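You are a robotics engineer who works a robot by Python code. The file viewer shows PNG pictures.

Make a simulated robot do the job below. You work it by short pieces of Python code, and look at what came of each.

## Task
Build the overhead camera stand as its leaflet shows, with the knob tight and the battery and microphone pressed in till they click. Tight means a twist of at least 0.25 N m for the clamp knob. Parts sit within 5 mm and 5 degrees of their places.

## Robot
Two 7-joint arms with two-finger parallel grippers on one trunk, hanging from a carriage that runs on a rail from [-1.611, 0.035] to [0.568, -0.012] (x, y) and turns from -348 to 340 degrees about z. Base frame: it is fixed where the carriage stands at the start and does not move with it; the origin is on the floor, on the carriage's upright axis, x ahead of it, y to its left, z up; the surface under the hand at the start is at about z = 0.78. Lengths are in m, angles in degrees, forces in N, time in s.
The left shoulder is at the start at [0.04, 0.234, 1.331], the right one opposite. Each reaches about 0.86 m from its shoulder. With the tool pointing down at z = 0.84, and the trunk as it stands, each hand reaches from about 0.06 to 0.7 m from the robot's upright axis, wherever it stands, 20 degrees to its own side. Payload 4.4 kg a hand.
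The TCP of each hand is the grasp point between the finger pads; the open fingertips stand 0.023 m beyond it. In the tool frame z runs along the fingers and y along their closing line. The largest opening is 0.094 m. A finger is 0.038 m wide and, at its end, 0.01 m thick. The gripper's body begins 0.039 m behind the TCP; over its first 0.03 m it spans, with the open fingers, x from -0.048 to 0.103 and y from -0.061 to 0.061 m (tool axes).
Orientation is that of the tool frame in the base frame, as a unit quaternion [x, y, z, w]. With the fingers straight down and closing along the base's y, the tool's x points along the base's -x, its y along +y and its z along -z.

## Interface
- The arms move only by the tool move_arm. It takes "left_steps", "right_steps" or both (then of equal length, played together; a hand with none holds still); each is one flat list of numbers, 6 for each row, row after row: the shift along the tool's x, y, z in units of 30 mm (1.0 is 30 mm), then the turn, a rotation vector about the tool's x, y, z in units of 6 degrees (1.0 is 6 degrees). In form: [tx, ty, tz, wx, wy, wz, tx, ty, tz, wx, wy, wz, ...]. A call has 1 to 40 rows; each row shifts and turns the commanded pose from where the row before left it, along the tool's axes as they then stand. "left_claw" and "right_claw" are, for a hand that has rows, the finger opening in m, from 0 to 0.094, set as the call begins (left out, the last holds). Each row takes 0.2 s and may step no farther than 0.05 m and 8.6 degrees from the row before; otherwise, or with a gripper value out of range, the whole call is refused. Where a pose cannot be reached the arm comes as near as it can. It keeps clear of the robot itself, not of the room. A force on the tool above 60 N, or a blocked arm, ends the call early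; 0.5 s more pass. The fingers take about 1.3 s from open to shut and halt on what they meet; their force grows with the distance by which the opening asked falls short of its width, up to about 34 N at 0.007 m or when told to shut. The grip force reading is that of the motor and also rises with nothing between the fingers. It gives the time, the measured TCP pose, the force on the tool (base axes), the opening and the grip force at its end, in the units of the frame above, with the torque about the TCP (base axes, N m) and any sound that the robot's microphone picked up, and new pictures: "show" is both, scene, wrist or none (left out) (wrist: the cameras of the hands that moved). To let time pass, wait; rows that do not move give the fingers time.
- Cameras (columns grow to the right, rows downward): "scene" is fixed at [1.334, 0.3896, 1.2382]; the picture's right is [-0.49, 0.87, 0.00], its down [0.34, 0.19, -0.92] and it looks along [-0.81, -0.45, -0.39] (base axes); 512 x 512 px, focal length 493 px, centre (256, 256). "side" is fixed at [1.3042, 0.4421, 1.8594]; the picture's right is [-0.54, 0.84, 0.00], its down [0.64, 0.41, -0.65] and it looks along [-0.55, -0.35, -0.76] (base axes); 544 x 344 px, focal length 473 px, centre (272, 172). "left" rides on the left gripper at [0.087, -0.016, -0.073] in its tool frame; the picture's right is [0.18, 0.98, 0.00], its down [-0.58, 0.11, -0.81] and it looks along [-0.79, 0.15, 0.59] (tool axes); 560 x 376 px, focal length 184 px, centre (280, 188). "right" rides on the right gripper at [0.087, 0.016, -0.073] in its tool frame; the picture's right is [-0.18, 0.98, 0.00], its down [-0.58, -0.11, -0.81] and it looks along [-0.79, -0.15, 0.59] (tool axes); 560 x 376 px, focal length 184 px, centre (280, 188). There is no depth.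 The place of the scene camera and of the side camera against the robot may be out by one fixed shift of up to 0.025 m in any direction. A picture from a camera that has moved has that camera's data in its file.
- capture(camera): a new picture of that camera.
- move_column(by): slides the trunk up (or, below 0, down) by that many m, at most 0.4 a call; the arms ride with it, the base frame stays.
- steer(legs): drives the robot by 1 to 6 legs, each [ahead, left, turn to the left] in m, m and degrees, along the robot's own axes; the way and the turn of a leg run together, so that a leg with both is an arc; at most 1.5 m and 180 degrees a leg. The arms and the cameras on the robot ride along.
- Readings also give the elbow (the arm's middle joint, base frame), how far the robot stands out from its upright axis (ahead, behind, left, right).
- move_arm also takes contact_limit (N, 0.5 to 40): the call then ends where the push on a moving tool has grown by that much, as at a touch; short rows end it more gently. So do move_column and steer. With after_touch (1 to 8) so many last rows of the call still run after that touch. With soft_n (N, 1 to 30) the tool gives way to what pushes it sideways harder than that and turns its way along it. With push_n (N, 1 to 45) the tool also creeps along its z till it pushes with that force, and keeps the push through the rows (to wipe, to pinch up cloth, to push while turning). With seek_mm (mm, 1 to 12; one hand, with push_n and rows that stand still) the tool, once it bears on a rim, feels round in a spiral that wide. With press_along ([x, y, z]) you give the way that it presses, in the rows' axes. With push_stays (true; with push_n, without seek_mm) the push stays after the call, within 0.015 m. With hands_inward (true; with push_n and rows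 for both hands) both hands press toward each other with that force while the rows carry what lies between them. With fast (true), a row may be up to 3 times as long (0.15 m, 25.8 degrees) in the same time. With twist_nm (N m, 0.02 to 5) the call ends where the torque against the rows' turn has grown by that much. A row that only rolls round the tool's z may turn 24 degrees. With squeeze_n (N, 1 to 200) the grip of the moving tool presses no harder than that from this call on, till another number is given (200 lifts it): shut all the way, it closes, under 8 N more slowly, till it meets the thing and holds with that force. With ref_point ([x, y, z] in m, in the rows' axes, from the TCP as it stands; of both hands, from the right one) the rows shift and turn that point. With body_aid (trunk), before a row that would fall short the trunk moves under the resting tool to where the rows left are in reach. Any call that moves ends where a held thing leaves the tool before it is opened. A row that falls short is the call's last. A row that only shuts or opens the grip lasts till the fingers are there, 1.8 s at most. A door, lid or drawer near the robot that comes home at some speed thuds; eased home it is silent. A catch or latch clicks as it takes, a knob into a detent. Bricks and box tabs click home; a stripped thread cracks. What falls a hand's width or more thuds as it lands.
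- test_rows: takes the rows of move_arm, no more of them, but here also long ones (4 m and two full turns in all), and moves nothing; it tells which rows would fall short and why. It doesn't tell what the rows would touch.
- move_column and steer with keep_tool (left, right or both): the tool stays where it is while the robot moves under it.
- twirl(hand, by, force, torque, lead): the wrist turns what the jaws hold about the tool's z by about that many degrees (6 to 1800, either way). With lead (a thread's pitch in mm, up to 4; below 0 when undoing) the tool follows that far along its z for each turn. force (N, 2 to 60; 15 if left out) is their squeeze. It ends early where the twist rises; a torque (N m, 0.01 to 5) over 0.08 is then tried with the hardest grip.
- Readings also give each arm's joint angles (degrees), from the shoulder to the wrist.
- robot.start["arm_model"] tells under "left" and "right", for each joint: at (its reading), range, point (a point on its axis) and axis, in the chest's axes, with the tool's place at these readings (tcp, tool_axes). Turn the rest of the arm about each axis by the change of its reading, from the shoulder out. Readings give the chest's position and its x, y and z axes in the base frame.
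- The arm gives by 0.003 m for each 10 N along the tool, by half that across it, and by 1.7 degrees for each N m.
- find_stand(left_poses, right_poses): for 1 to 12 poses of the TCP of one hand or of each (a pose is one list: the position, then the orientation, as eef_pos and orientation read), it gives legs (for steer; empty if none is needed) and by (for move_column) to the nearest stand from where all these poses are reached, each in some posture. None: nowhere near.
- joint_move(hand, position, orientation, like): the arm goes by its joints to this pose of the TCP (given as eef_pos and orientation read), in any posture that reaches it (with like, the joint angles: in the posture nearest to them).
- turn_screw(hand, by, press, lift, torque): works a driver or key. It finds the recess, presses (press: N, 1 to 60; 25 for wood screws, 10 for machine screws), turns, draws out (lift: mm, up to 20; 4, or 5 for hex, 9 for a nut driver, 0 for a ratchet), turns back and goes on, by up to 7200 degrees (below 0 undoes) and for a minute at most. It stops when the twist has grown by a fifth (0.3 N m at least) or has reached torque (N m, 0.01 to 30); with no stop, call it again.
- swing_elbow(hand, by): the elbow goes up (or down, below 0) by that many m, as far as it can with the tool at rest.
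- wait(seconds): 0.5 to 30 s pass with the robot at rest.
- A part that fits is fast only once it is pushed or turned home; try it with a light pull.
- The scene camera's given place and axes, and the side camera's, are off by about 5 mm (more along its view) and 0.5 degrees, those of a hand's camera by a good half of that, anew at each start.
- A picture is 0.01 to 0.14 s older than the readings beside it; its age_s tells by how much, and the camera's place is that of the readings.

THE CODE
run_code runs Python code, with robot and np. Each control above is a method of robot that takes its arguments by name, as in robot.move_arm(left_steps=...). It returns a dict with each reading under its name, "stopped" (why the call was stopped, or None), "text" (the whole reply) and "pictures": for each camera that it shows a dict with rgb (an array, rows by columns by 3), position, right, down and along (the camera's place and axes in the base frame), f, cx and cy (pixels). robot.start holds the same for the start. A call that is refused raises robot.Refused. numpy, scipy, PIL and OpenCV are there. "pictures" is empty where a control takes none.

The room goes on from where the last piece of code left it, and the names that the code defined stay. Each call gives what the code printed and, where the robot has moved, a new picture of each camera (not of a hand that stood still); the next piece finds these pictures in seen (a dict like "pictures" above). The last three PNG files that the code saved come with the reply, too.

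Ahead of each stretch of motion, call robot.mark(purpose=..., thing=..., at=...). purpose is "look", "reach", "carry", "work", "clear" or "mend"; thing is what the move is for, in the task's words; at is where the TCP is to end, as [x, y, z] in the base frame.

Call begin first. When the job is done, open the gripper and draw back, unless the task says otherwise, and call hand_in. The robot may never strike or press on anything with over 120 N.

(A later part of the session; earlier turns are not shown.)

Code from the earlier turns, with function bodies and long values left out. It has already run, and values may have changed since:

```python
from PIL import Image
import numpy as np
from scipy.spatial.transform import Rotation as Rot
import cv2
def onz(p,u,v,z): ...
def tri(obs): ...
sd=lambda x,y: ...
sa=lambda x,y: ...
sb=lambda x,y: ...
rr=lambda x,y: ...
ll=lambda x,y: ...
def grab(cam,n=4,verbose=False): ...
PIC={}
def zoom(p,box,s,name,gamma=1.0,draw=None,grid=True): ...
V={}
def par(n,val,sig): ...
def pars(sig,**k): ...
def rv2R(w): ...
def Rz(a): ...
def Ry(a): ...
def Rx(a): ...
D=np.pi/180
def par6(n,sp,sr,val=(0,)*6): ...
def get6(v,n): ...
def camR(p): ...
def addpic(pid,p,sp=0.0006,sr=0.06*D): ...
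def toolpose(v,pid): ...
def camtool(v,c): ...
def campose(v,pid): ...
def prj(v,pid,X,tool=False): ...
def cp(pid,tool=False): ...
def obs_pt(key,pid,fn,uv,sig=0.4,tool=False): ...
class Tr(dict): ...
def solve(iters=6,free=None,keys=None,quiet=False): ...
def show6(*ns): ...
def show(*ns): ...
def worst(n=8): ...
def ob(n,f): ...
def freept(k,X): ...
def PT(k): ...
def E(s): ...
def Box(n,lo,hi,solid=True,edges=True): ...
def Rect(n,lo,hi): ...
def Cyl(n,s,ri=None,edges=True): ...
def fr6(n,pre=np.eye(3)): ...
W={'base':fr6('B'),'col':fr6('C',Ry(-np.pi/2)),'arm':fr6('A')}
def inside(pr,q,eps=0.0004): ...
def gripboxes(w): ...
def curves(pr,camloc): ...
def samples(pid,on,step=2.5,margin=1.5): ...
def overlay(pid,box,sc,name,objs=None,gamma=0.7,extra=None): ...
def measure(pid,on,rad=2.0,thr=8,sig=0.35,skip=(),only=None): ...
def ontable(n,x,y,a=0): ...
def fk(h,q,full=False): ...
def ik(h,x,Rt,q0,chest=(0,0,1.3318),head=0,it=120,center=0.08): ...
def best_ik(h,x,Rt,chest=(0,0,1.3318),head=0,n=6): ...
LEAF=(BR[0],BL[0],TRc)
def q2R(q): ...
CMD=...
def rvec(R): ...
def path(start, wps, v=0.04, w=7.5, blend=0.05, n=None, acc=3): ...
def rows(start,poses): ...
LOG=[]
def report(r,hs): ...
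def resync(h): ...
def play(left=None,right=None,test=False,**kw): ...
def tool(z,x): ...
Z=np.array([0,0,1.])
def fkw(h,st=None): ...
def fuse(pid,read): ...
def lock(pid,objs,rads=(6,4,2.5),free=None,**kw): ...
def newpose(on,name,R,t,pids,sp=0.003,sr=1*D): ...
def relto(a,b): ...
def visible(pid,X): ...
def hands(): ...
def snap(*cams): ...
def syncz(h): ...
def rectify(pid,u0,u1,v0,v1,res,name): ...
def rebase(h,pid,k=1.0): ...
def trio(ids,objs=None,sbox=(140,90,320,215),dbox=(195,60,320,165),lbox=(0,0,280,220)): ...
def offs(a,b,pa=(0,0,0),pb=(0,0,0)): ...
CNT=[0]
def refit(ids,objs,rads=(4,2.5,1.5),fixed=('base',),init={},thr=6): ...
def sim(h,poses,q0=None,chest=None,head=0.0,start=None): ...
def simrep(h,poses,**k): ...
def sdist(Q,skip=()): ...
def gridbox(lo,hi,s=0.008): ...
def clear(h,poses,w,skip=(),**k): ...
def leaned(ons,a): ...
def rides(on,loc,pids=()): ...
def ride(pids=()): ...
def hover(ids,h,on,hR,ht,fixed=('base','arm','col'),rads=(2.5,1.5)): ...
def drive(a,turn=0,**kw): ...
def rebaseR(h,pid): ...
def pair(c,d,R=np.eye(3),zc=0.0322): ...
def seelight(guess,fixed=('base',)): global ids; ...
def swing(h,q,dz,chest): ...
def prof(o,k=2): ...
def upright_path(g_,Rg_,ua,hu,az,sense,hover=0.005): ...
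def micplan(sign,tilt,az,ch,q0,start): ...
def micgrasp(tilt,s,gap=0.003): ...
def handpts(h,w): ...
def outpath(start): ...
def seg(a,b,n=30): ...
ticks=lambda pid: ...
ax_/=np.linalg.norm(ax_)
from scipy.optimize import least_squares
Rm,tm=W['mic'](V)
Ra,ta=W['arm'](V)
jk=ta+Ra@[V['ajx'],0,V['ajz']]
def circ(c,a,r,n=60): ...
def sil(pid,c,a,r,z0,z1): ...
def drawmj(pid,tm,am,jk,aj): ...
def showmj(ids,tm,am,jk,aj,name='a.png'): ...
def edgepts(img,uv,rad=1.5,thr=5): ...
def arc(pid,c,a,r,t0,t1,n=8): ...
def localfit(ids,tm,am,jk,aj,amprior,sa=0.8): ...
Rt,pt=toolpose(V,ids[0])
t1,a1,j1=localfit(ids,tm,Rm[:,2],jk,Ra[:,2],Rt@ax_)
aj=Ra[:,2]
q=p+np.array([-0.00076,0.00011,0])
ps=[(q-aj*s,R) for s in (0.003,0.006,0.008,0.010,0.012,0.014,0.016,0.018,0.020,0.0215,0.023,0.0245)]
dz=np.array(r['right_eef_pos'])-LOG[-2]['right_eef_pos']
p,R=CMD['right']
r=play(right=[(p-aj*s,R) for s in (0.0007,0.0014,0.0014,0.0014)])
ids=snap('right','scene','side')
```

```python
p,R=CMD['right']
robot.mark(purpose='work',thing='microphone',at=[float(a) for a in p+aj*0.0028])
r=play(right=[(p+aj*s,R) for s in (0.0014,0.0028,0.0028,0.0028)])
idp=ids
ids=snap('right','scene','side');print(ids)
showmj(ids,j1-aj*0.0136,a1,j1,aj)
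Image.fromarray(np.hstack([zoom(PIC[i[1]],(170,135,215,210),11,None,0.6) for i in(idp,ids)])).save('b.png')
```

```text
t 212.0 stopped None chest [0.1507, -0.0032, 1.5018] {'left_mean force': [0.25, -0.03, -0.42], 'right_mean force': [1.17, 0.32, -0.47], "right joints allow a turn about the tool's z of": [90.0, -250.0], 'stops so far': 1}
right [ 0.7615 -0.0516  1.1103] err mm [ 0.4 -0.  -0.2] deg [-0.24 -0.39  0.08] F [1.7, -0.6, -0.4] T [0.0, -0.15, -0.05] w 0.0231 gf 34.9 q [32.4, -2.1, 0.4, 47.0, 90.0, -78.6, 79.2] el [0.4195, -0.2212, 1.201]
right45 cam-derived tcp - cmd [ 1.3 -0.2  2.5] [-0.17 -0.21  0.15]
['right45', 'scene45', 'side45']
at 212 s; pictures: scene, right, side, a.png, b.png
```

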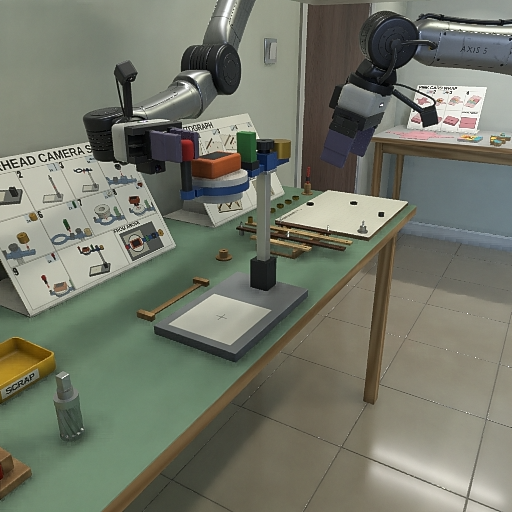

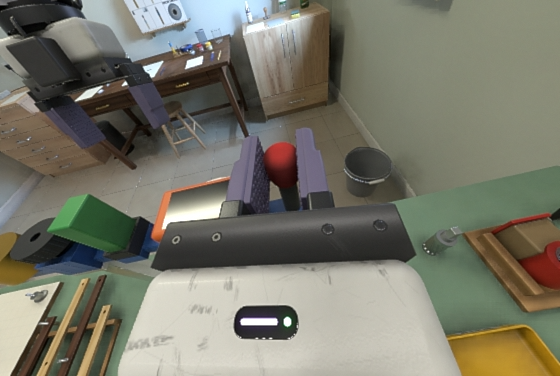

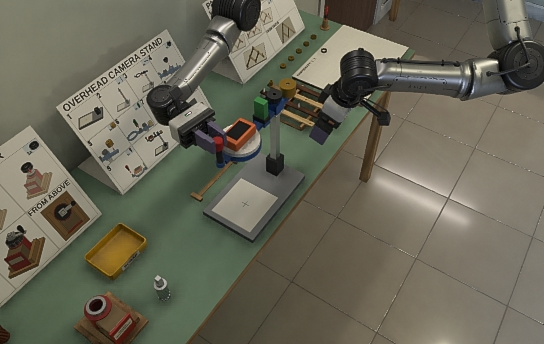

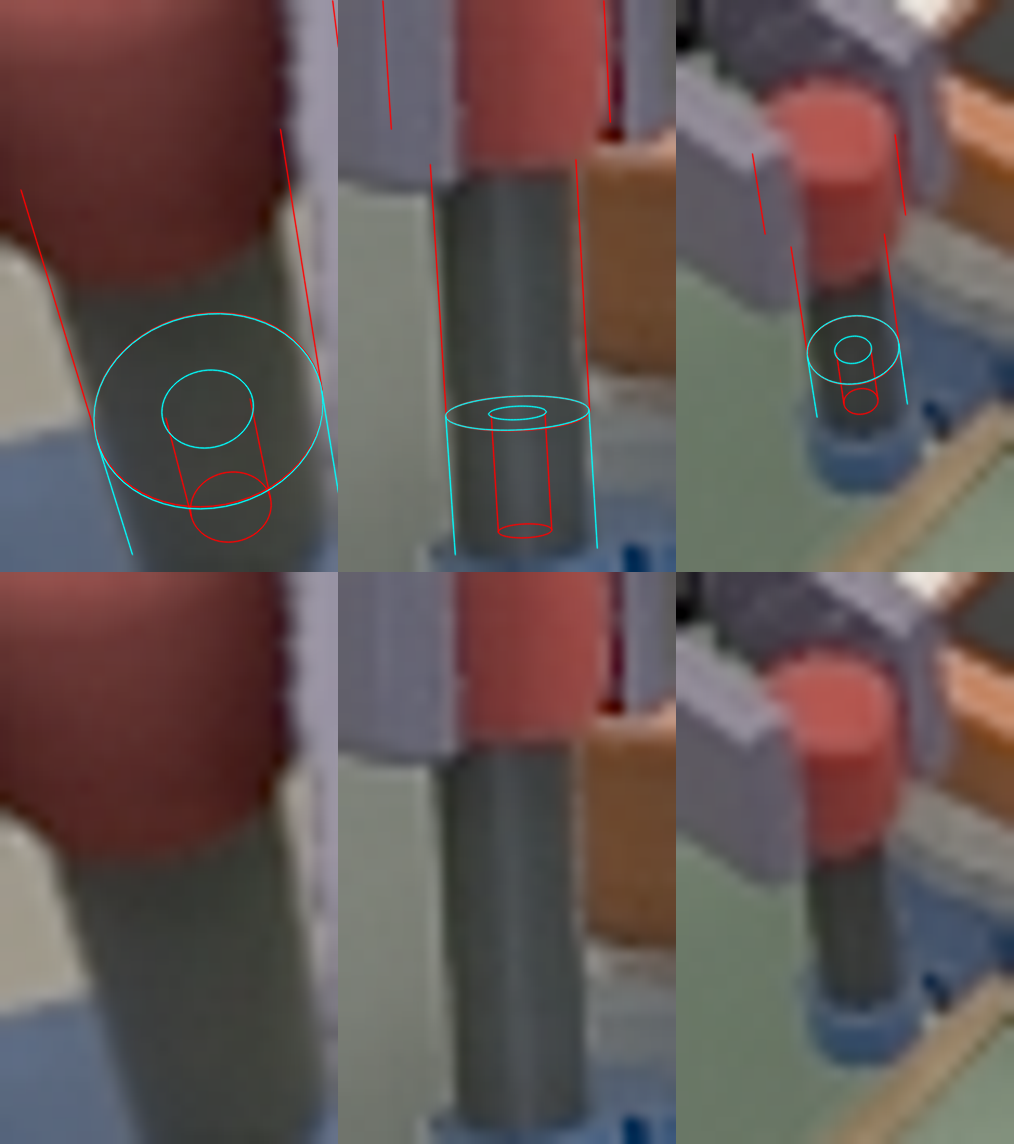

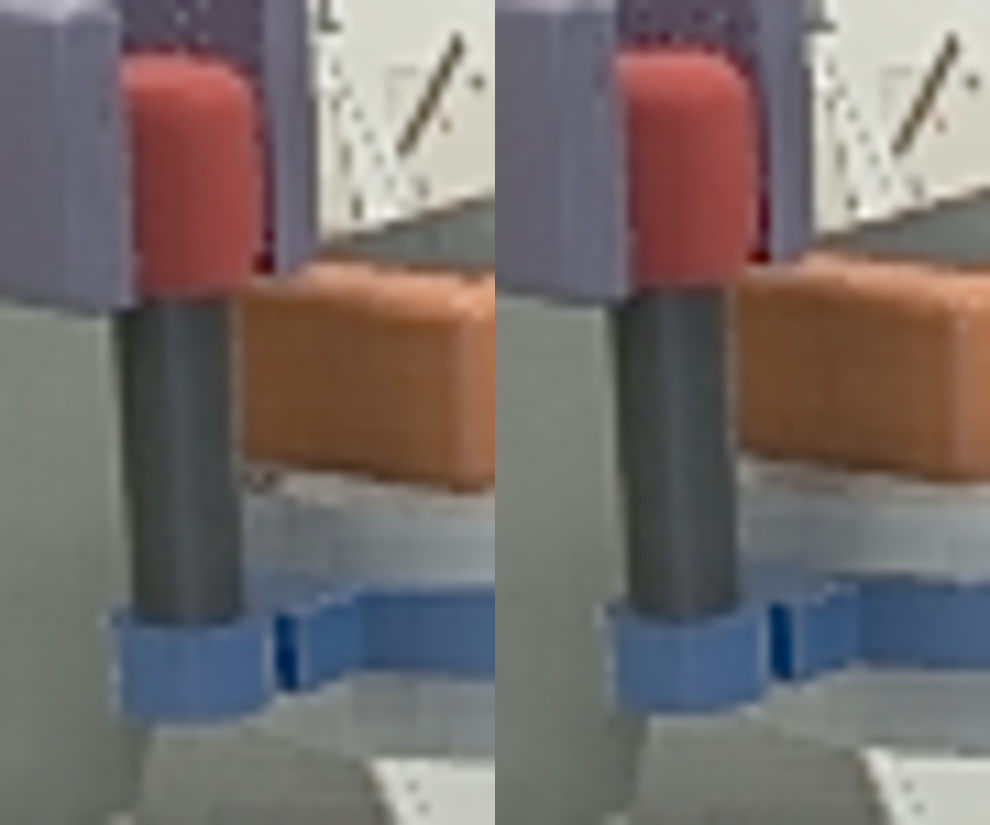

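```python
p,R=CMD['right'];rest_m=p.copy()
robot.mark(purpose='work',thing='microphone',at=[float(a) for a in p+aj*0.0015])
r=play(right=[(p+aj*s,R) for s in (0.0015,0.0015,0.0015)])
idp=ids
ids=snap('right','scene','side');print(ids)
Image.fromarray(np.hstack([zoom(PIC[i[1]],(170,135,215,210),11,None,0.6) for i in(idp,ids)])).save('b.png')
```

```text
t 212.7 stopped None chest [0.1504, -0.0032, 1.5018] {'left_mean force': [0.12, 0.23, -0.25], 'right_mean force': [-0.06, 0.29, -2.4], "right joints allow a turn about the tool's z of": [90.0, -250.0], 'stops so far': 1}
right [ 0.7613 -0.0514  1.1105] err mm [ 0.2  0.2 -1.5] deg [-0.29 -0.33  0.13] F [0.5, 0.3, -1.9] T [-0.04, -0.2, -0.06] w 0.0231 gf 34.1 q [32.4, -2.1, 0.3, 47.1, 90.0, -78.6, 79.3] el [0.4195, -0.2212, 1.201]
right46 cam-derived tcp - cmd [ 1.  -0.1  1.2] [-0.23 -0.22  0.18]
['right46', 'scene46', 'side46']
at 213 s; pictures: scene, side, b.png
```

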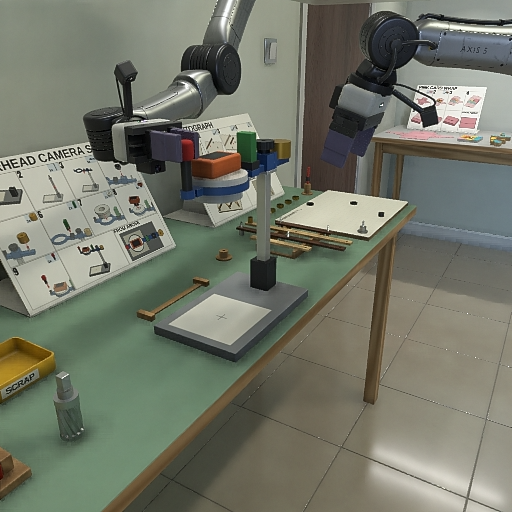

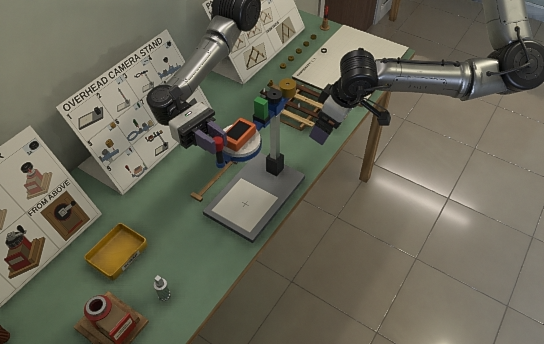

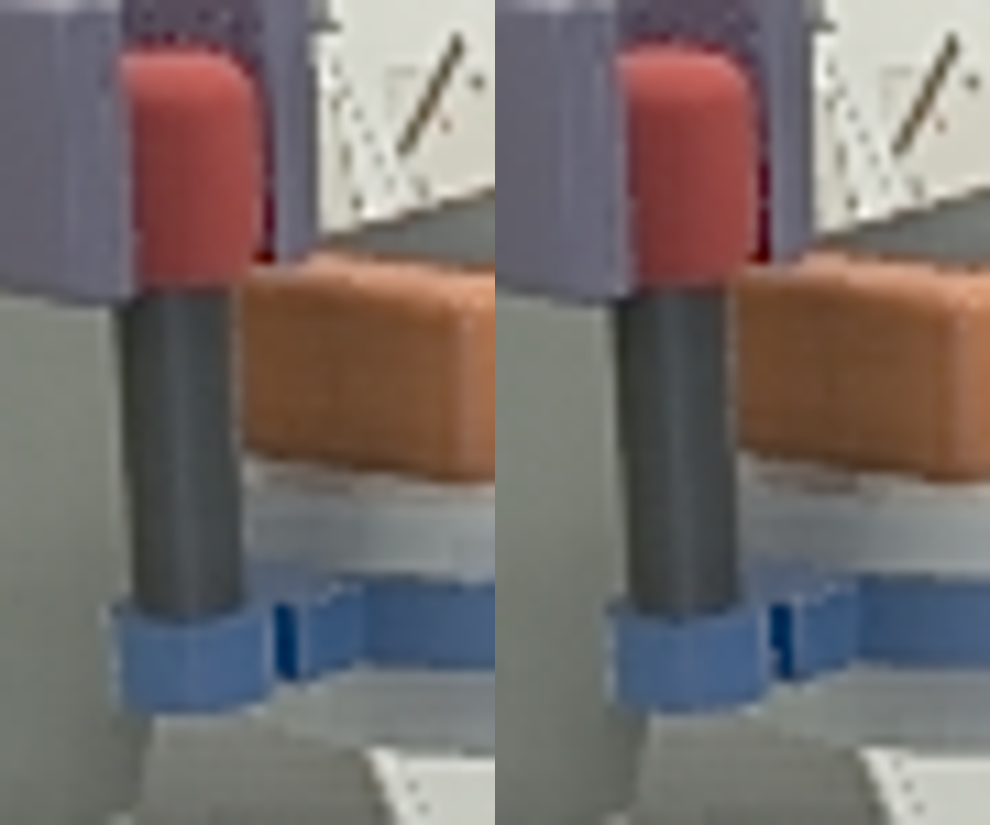

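```python
p,R=CMD['right']
Rm=Rot.align_vectors([aj],[Z])[0].as_matrix();CNT[0]+=1;newpose('mic',f'O{CNT[0]}_',Rm,j1-aj*0.0136,ids)
end=p-R[:,2]*0.11+Z*0.07
p6=path((p,R),[(p-R[:,2]*0.03+Z*0.015,R),(end,R)],v=0.03)
o=clear('right',[(p,R)]+p6,0.044);prof(o,1)
o2=clear('left',[CMD['left']],0.094)
t_=play(right=p6,test=True)
if 'every row is in reach' in t_['text'] and min(a[3][1] for a in o)>-0.42:
    robot.mark(purpose='clear',thing='microphone',at=[float(a) for a in end])
    r=play(right=[CMD['right']],right_claw=0.044)
    if r['stopped'] is None and r['right_grip_width']>0.04:
        r=play(right=p6)
ids=snap('right','left','scene','side');print(ids)
zoom(PIC[ids[2]],(140,110,330,370),4,'a.png',0.7)
zoom(PIC[ids[3]],(185,65,325,250),5,'b.png',0.7)
zoom(PIC[ids[0]],(0,0,560,376),2,'c.png',0.7)
```

```text
right end q [ 27.   7.   4.  67.  94. -86.  95.] el [ 0.389  -0.2825  1.1861] min el y -0.283 min el z 1.186 min margin 21 max err 0.0
    {'fingers': (7, 'cam.body', 0), 'body': (24, 'light.fl', 0), 'camera': (109, 'mic.head', 0), 'wrist': (87, 'light.fl', 0), 'forearm': (99, 'light.fl', 0), 'elbow': (152, 'cwt.w', 0)}
[[-22 -22 -23 -24 -25 -26 -27 -28 -28]
 [ 90  90  90  91  91  92  93  94  94]
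 [-79 -79 -80 -81 -82 -84 -85 -86 -86]
 [ 79  80  82  85  88  91  93  95  95]]
left end q [ 33.  39. -59. 111.  57. -79. -32.] el [0.3692 0.4483 1.2526] min el y 0.448 min el z 1.253 min margin 33 max err 0.0
    {'fingers': (113, 'arm.ring', 0), 'body': (125, 'bat.t', 0), 'camera': (251, 'knob.k', 0), 'wrist': (192, 'bat.t', 0), 'forearm': (238, 'bat.t', 0), 'elbow': (430, 'cwt.w', 0)}
8 rows: every row is in reach
t 213.7 stopped None chest [0.1506, -0.0032, 1.5019] {'left_mean force': [0.21, 0.13, -0.07], 'right_mean force': [-0.28, -0.04, -1.28], "right joints allow a turn about the tool's z of": [90.0, -250.0], 'stops so far': 1}
right [ 0.7626 -0.0527  1.1139] err mm [ 1.5 -1.1  1.9] deg [-0.21 -0.04  0.07] F [-0.4, -0.3, -0.3] T [0.01, -0.01, 0.01] w 0.0442 gf 0.0 q [32.4, -2.0, 0.3, 47.2, 89.9, -78.6, 79.9] el [0.4216, -0.2209, 1.2029]
t 215.6 stopped None chest [0.1506, -0.0033, 1.5019] {"right joints allow a turn about the tool's z of": [80.0, -260.0], 'stops so far': 1}
right [ 0.7431 -0.1591  1.1831] err mm [1.1 0.8 1.1] deg [-0.36  0.14  0.01] F [-0.8, -0.7, -0.8] T [0.0, -0.01, -0.04] w 0.0442 gf 0.1 q [27.1, 6.9, 4.2, 67.6, 93.6, -86.1, 95.6] el [0.3896, -0.2837, 1.1845]
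right47 cam-derived tcp - cmd [2.3 1.1 1.4] [-0.39  0.09  0.01]
left47 cam-derived tcp - cmd [-0.4 -0.  -0.1] [-0.1  -0.09  0.05]
['right47', 'left47', 'scene47', 'side47']
at 216 s; pictures: scene, right, side, a.png, b.png, c.png
```

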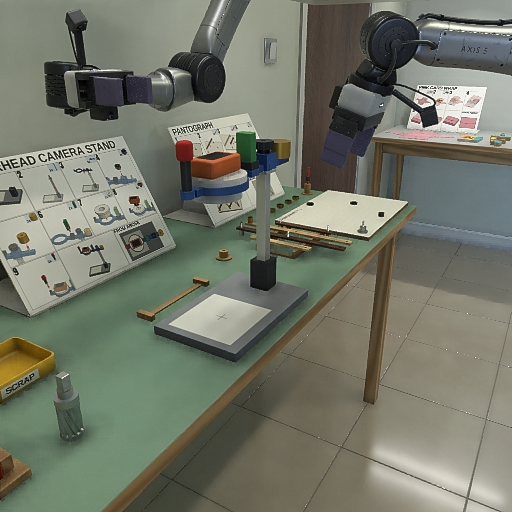

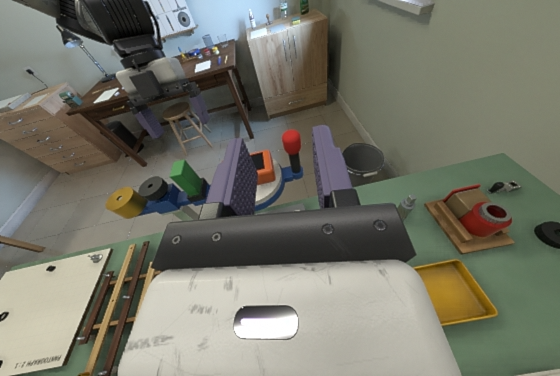

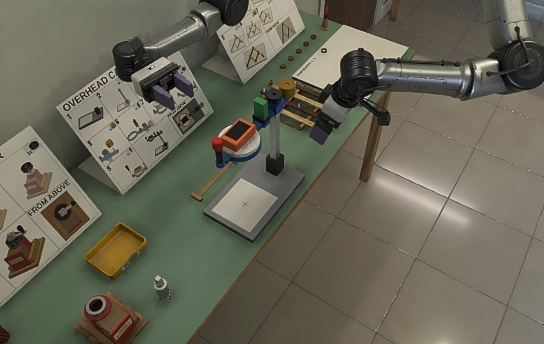

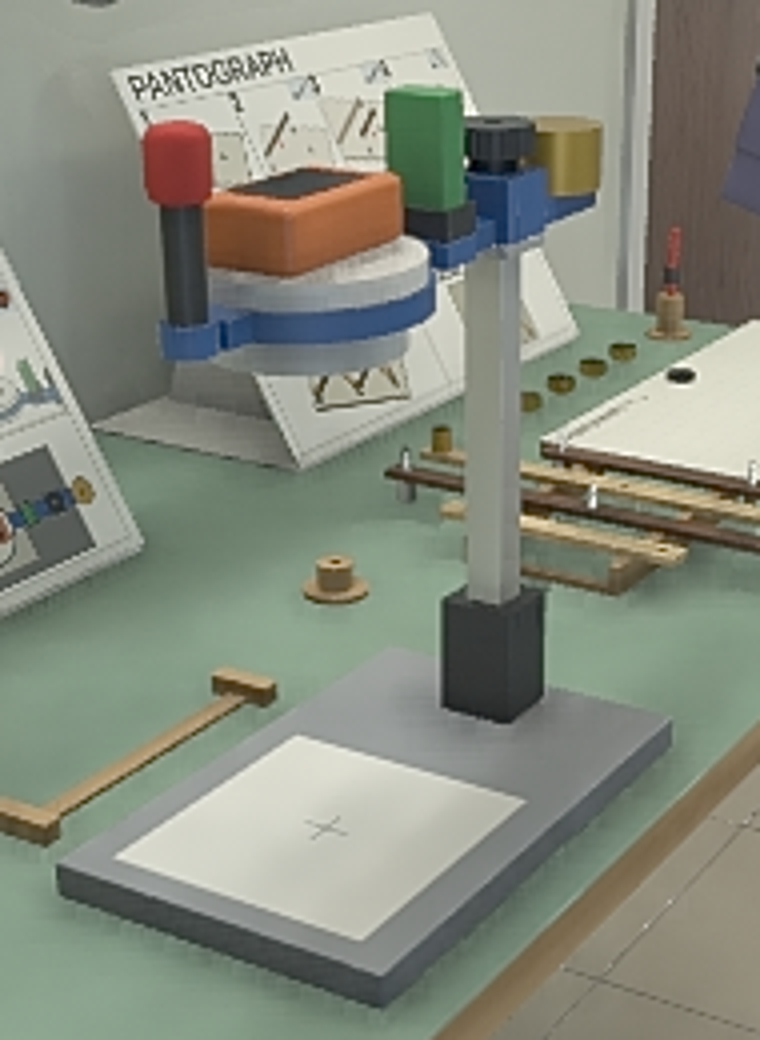

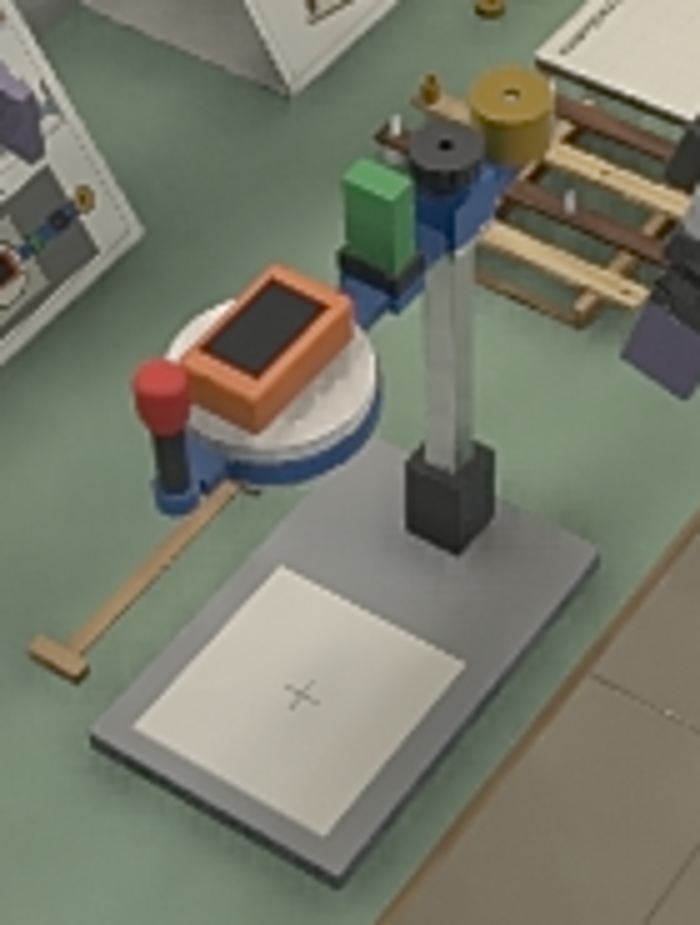

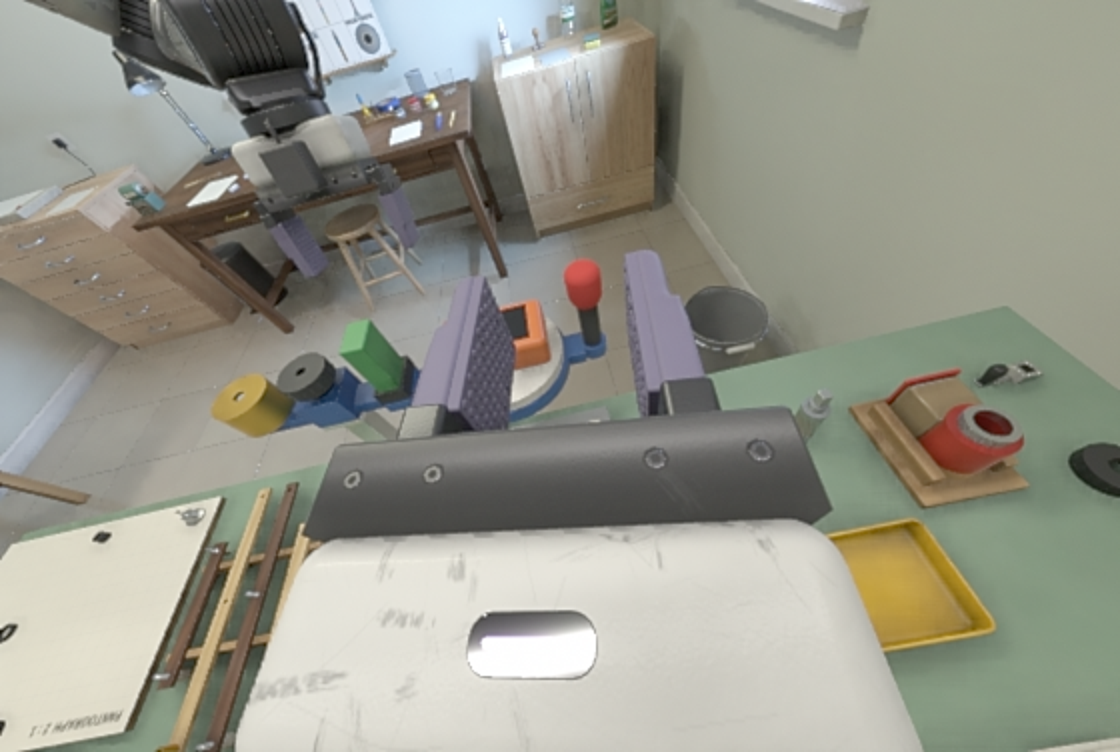

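```python
lock(ids[0],['arm','light','mic','cwt','knob','bat'],(3,2,1.5))
refit(ids,['col','arm','light','cam','mic','knob','cwt','bat'],fixed=('base',),rads=(2.5,1.5))
Rb,tb=W['base'](V);Ra,ta=W['arm'](V)
for on,ref in [('col','base'),('arm','base'),('knob','arm'),('cwt','arm'),('bat','arm'),('light','arm'),('cam','arm'),('mic','arm')]:
    Rr,tr_=W[ref](V);Ro,to=W[on](V);Rl=Rr.T@Ro
    print(on,'in',ref,np.round(Rr.T@(to-tr_)*1e3,1),'tilt',round(np.arccos(min(1,Rl[2,2]))/D,1),'yaw',round(np.arctan2(Rl[1,0],Rl[0,0])/D,1))
print({k:round(V[k]*1e3,1) for k in('apx','abx','arx','ajx','ajz','at','ahz')})
st=robot.start['pictures']
Image.fromarray(np.vstack([np.hstack([st['scene']['rgb'],PIC[ids[2]]['img'].astype(np.uint8)]),cv2.resize(np.hstack([st['side']['rgb'],PIC[ids[3]]['img'].astype(np.uint8)]),(1024,324))])).save('a.png')
# leaflet, rectified from the scene picture
br,bl,tr=LEAF;u,v=np.meshgrid(np.linspace(1,0,1260),np.linspace(1,0,890));X=br+u[...,None]*(bl-br)+v[...,None]*(tr-br)
uv=prj(V,ids[2],X.reshape(-1,3)).reshape(890,1260,2).astype(np.float32)-0.5
im=cv2.remap(PIC[ids[2]]['img'],uv[...,0],uv[...,1],cv2.INTER_CUBIC);Image.fromarray((255*(np.clip(im,0,255)/255)**0.7).astype(np.uint8)).save('b.png')
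zoom(PIC[ids[1]],(180,30,420,240),4,'c.png',0.7)
print([ (a['t'],a['heard']) for a in LOG if 'heard' in a])
```

```text
col in base [-1.1 -0.7  2.8] tilt 0.9 yaw -90.6
arm in base [  2.   -1.1 241.3] tilt 0.8 yaw -0.3
knob in arm [ 0.4  0.3 29.3] tilt 0.4 yaw -0.1
cwt in arm [-60.2   0.1  11.3] tilt 0.4 yaw -0.1
bat in arm [57.7  0.4 11.7] tilt 0.7 yaw -0.5
light in arm [149.4  -1.2 -16.5] tilt 0.5 yaw -0.2
cam in arm [149.7  -0.2  -6.4] tilt 0.3 yaw -0.4
mic in arm [223.8  -0.2   9.9] tilt 0.2 yaw 1.5
{'apx': np.float64(-59.8), 'abx': np.float64(57.9), 'arx': np.float64(149.9), 'ajx': np.float64(223.6), 'ajz': np.float64(27.3), 'at': np.float64(11.2), 'ahz': np.float64(29.4)}
[(138.3, 'snap'), (210.2, 'snap')]
at 216 s; pictures: a.png, b.png, c.png
```

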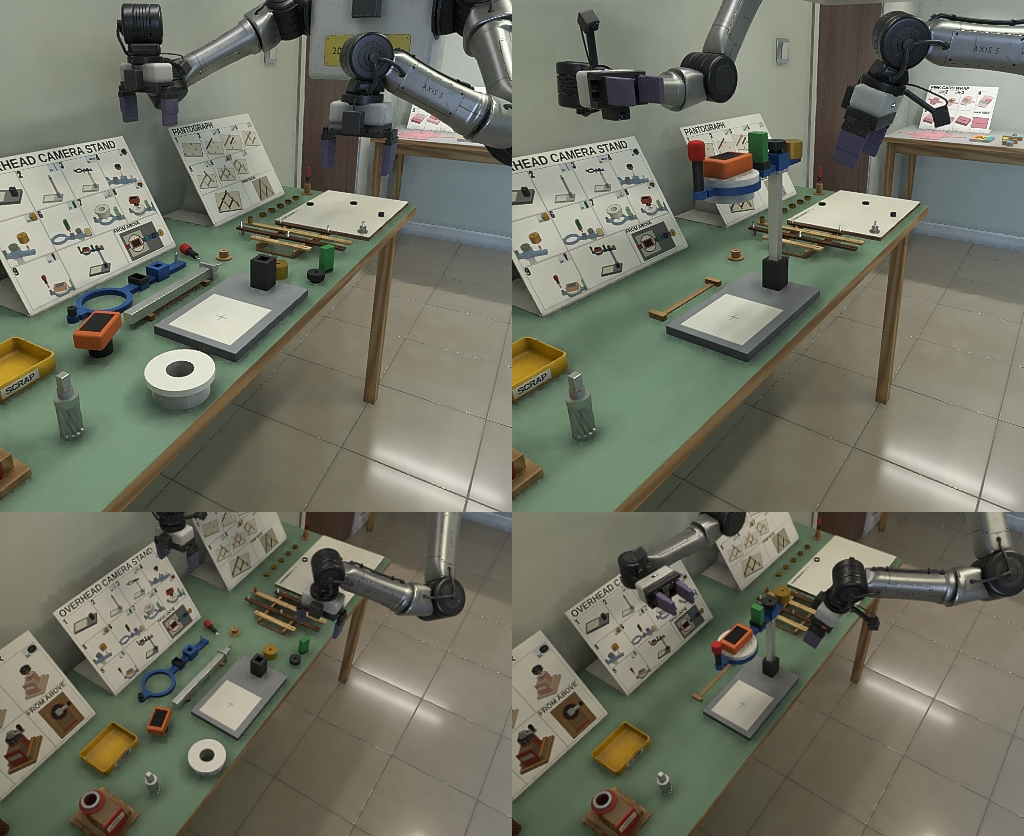

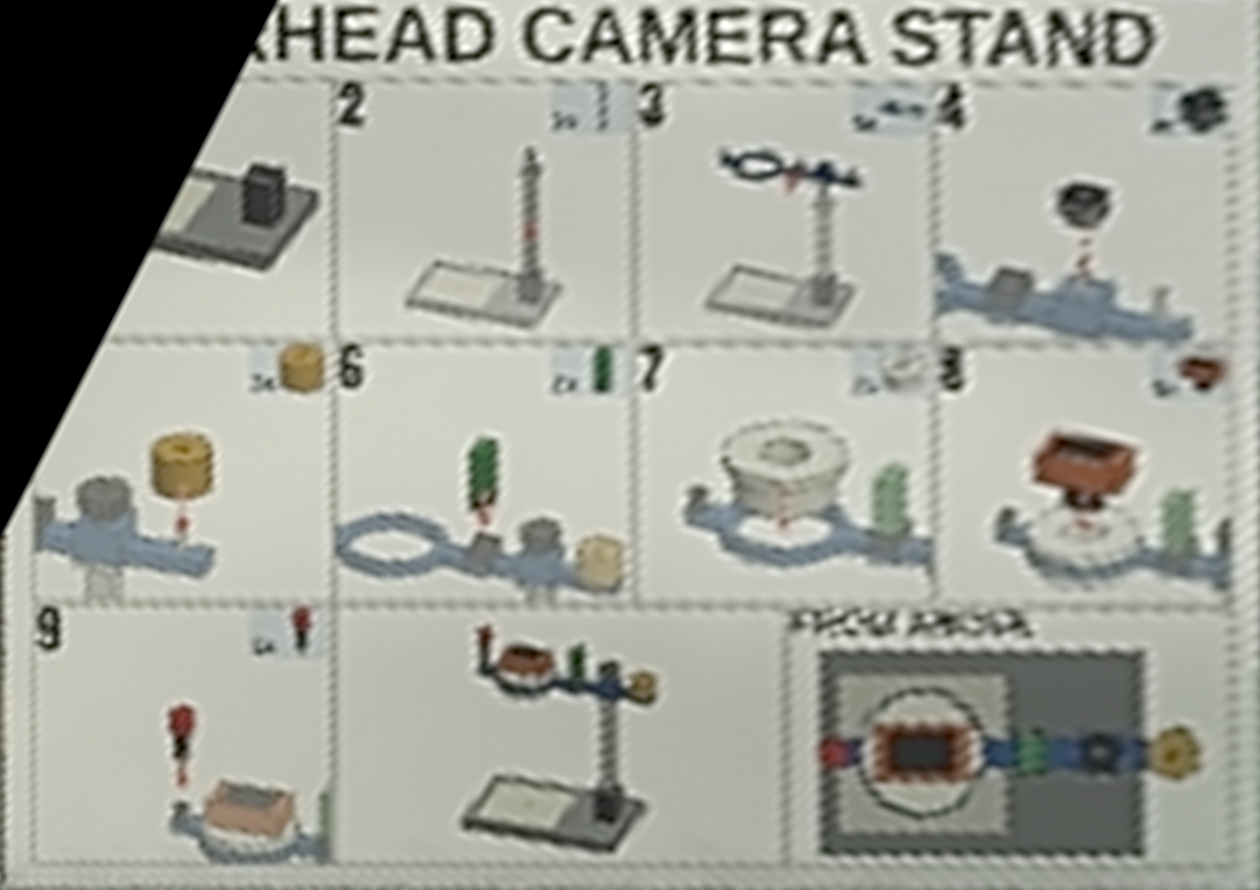

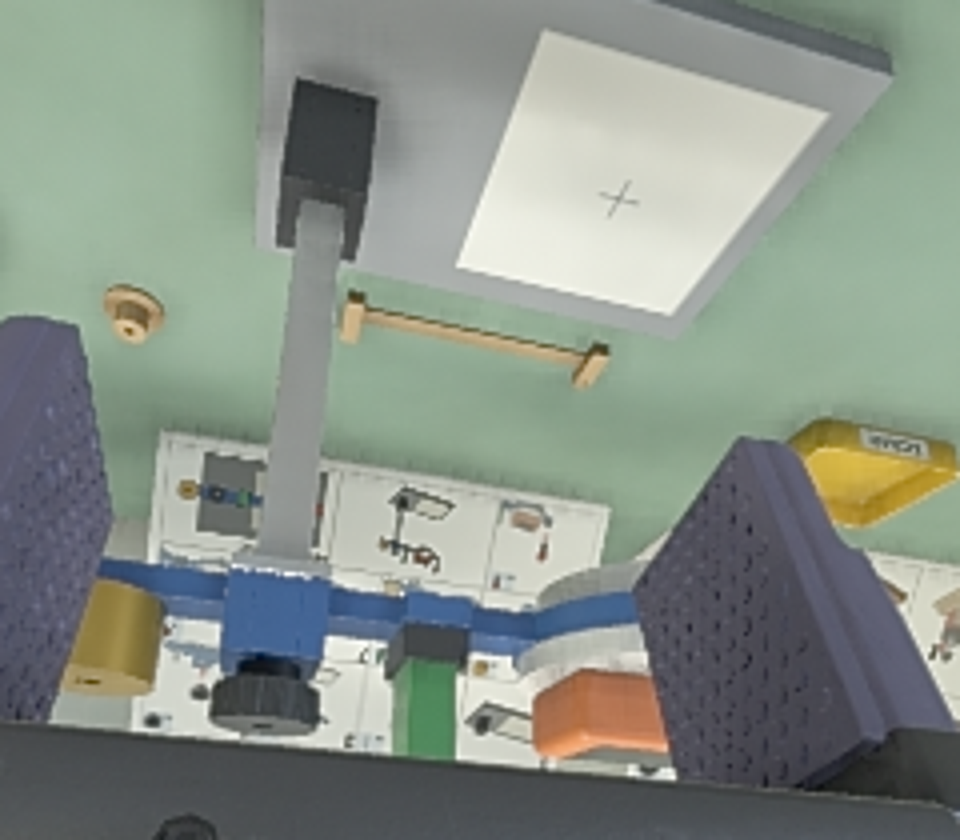

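Request:
hand_in()

```text
Handed in.
```

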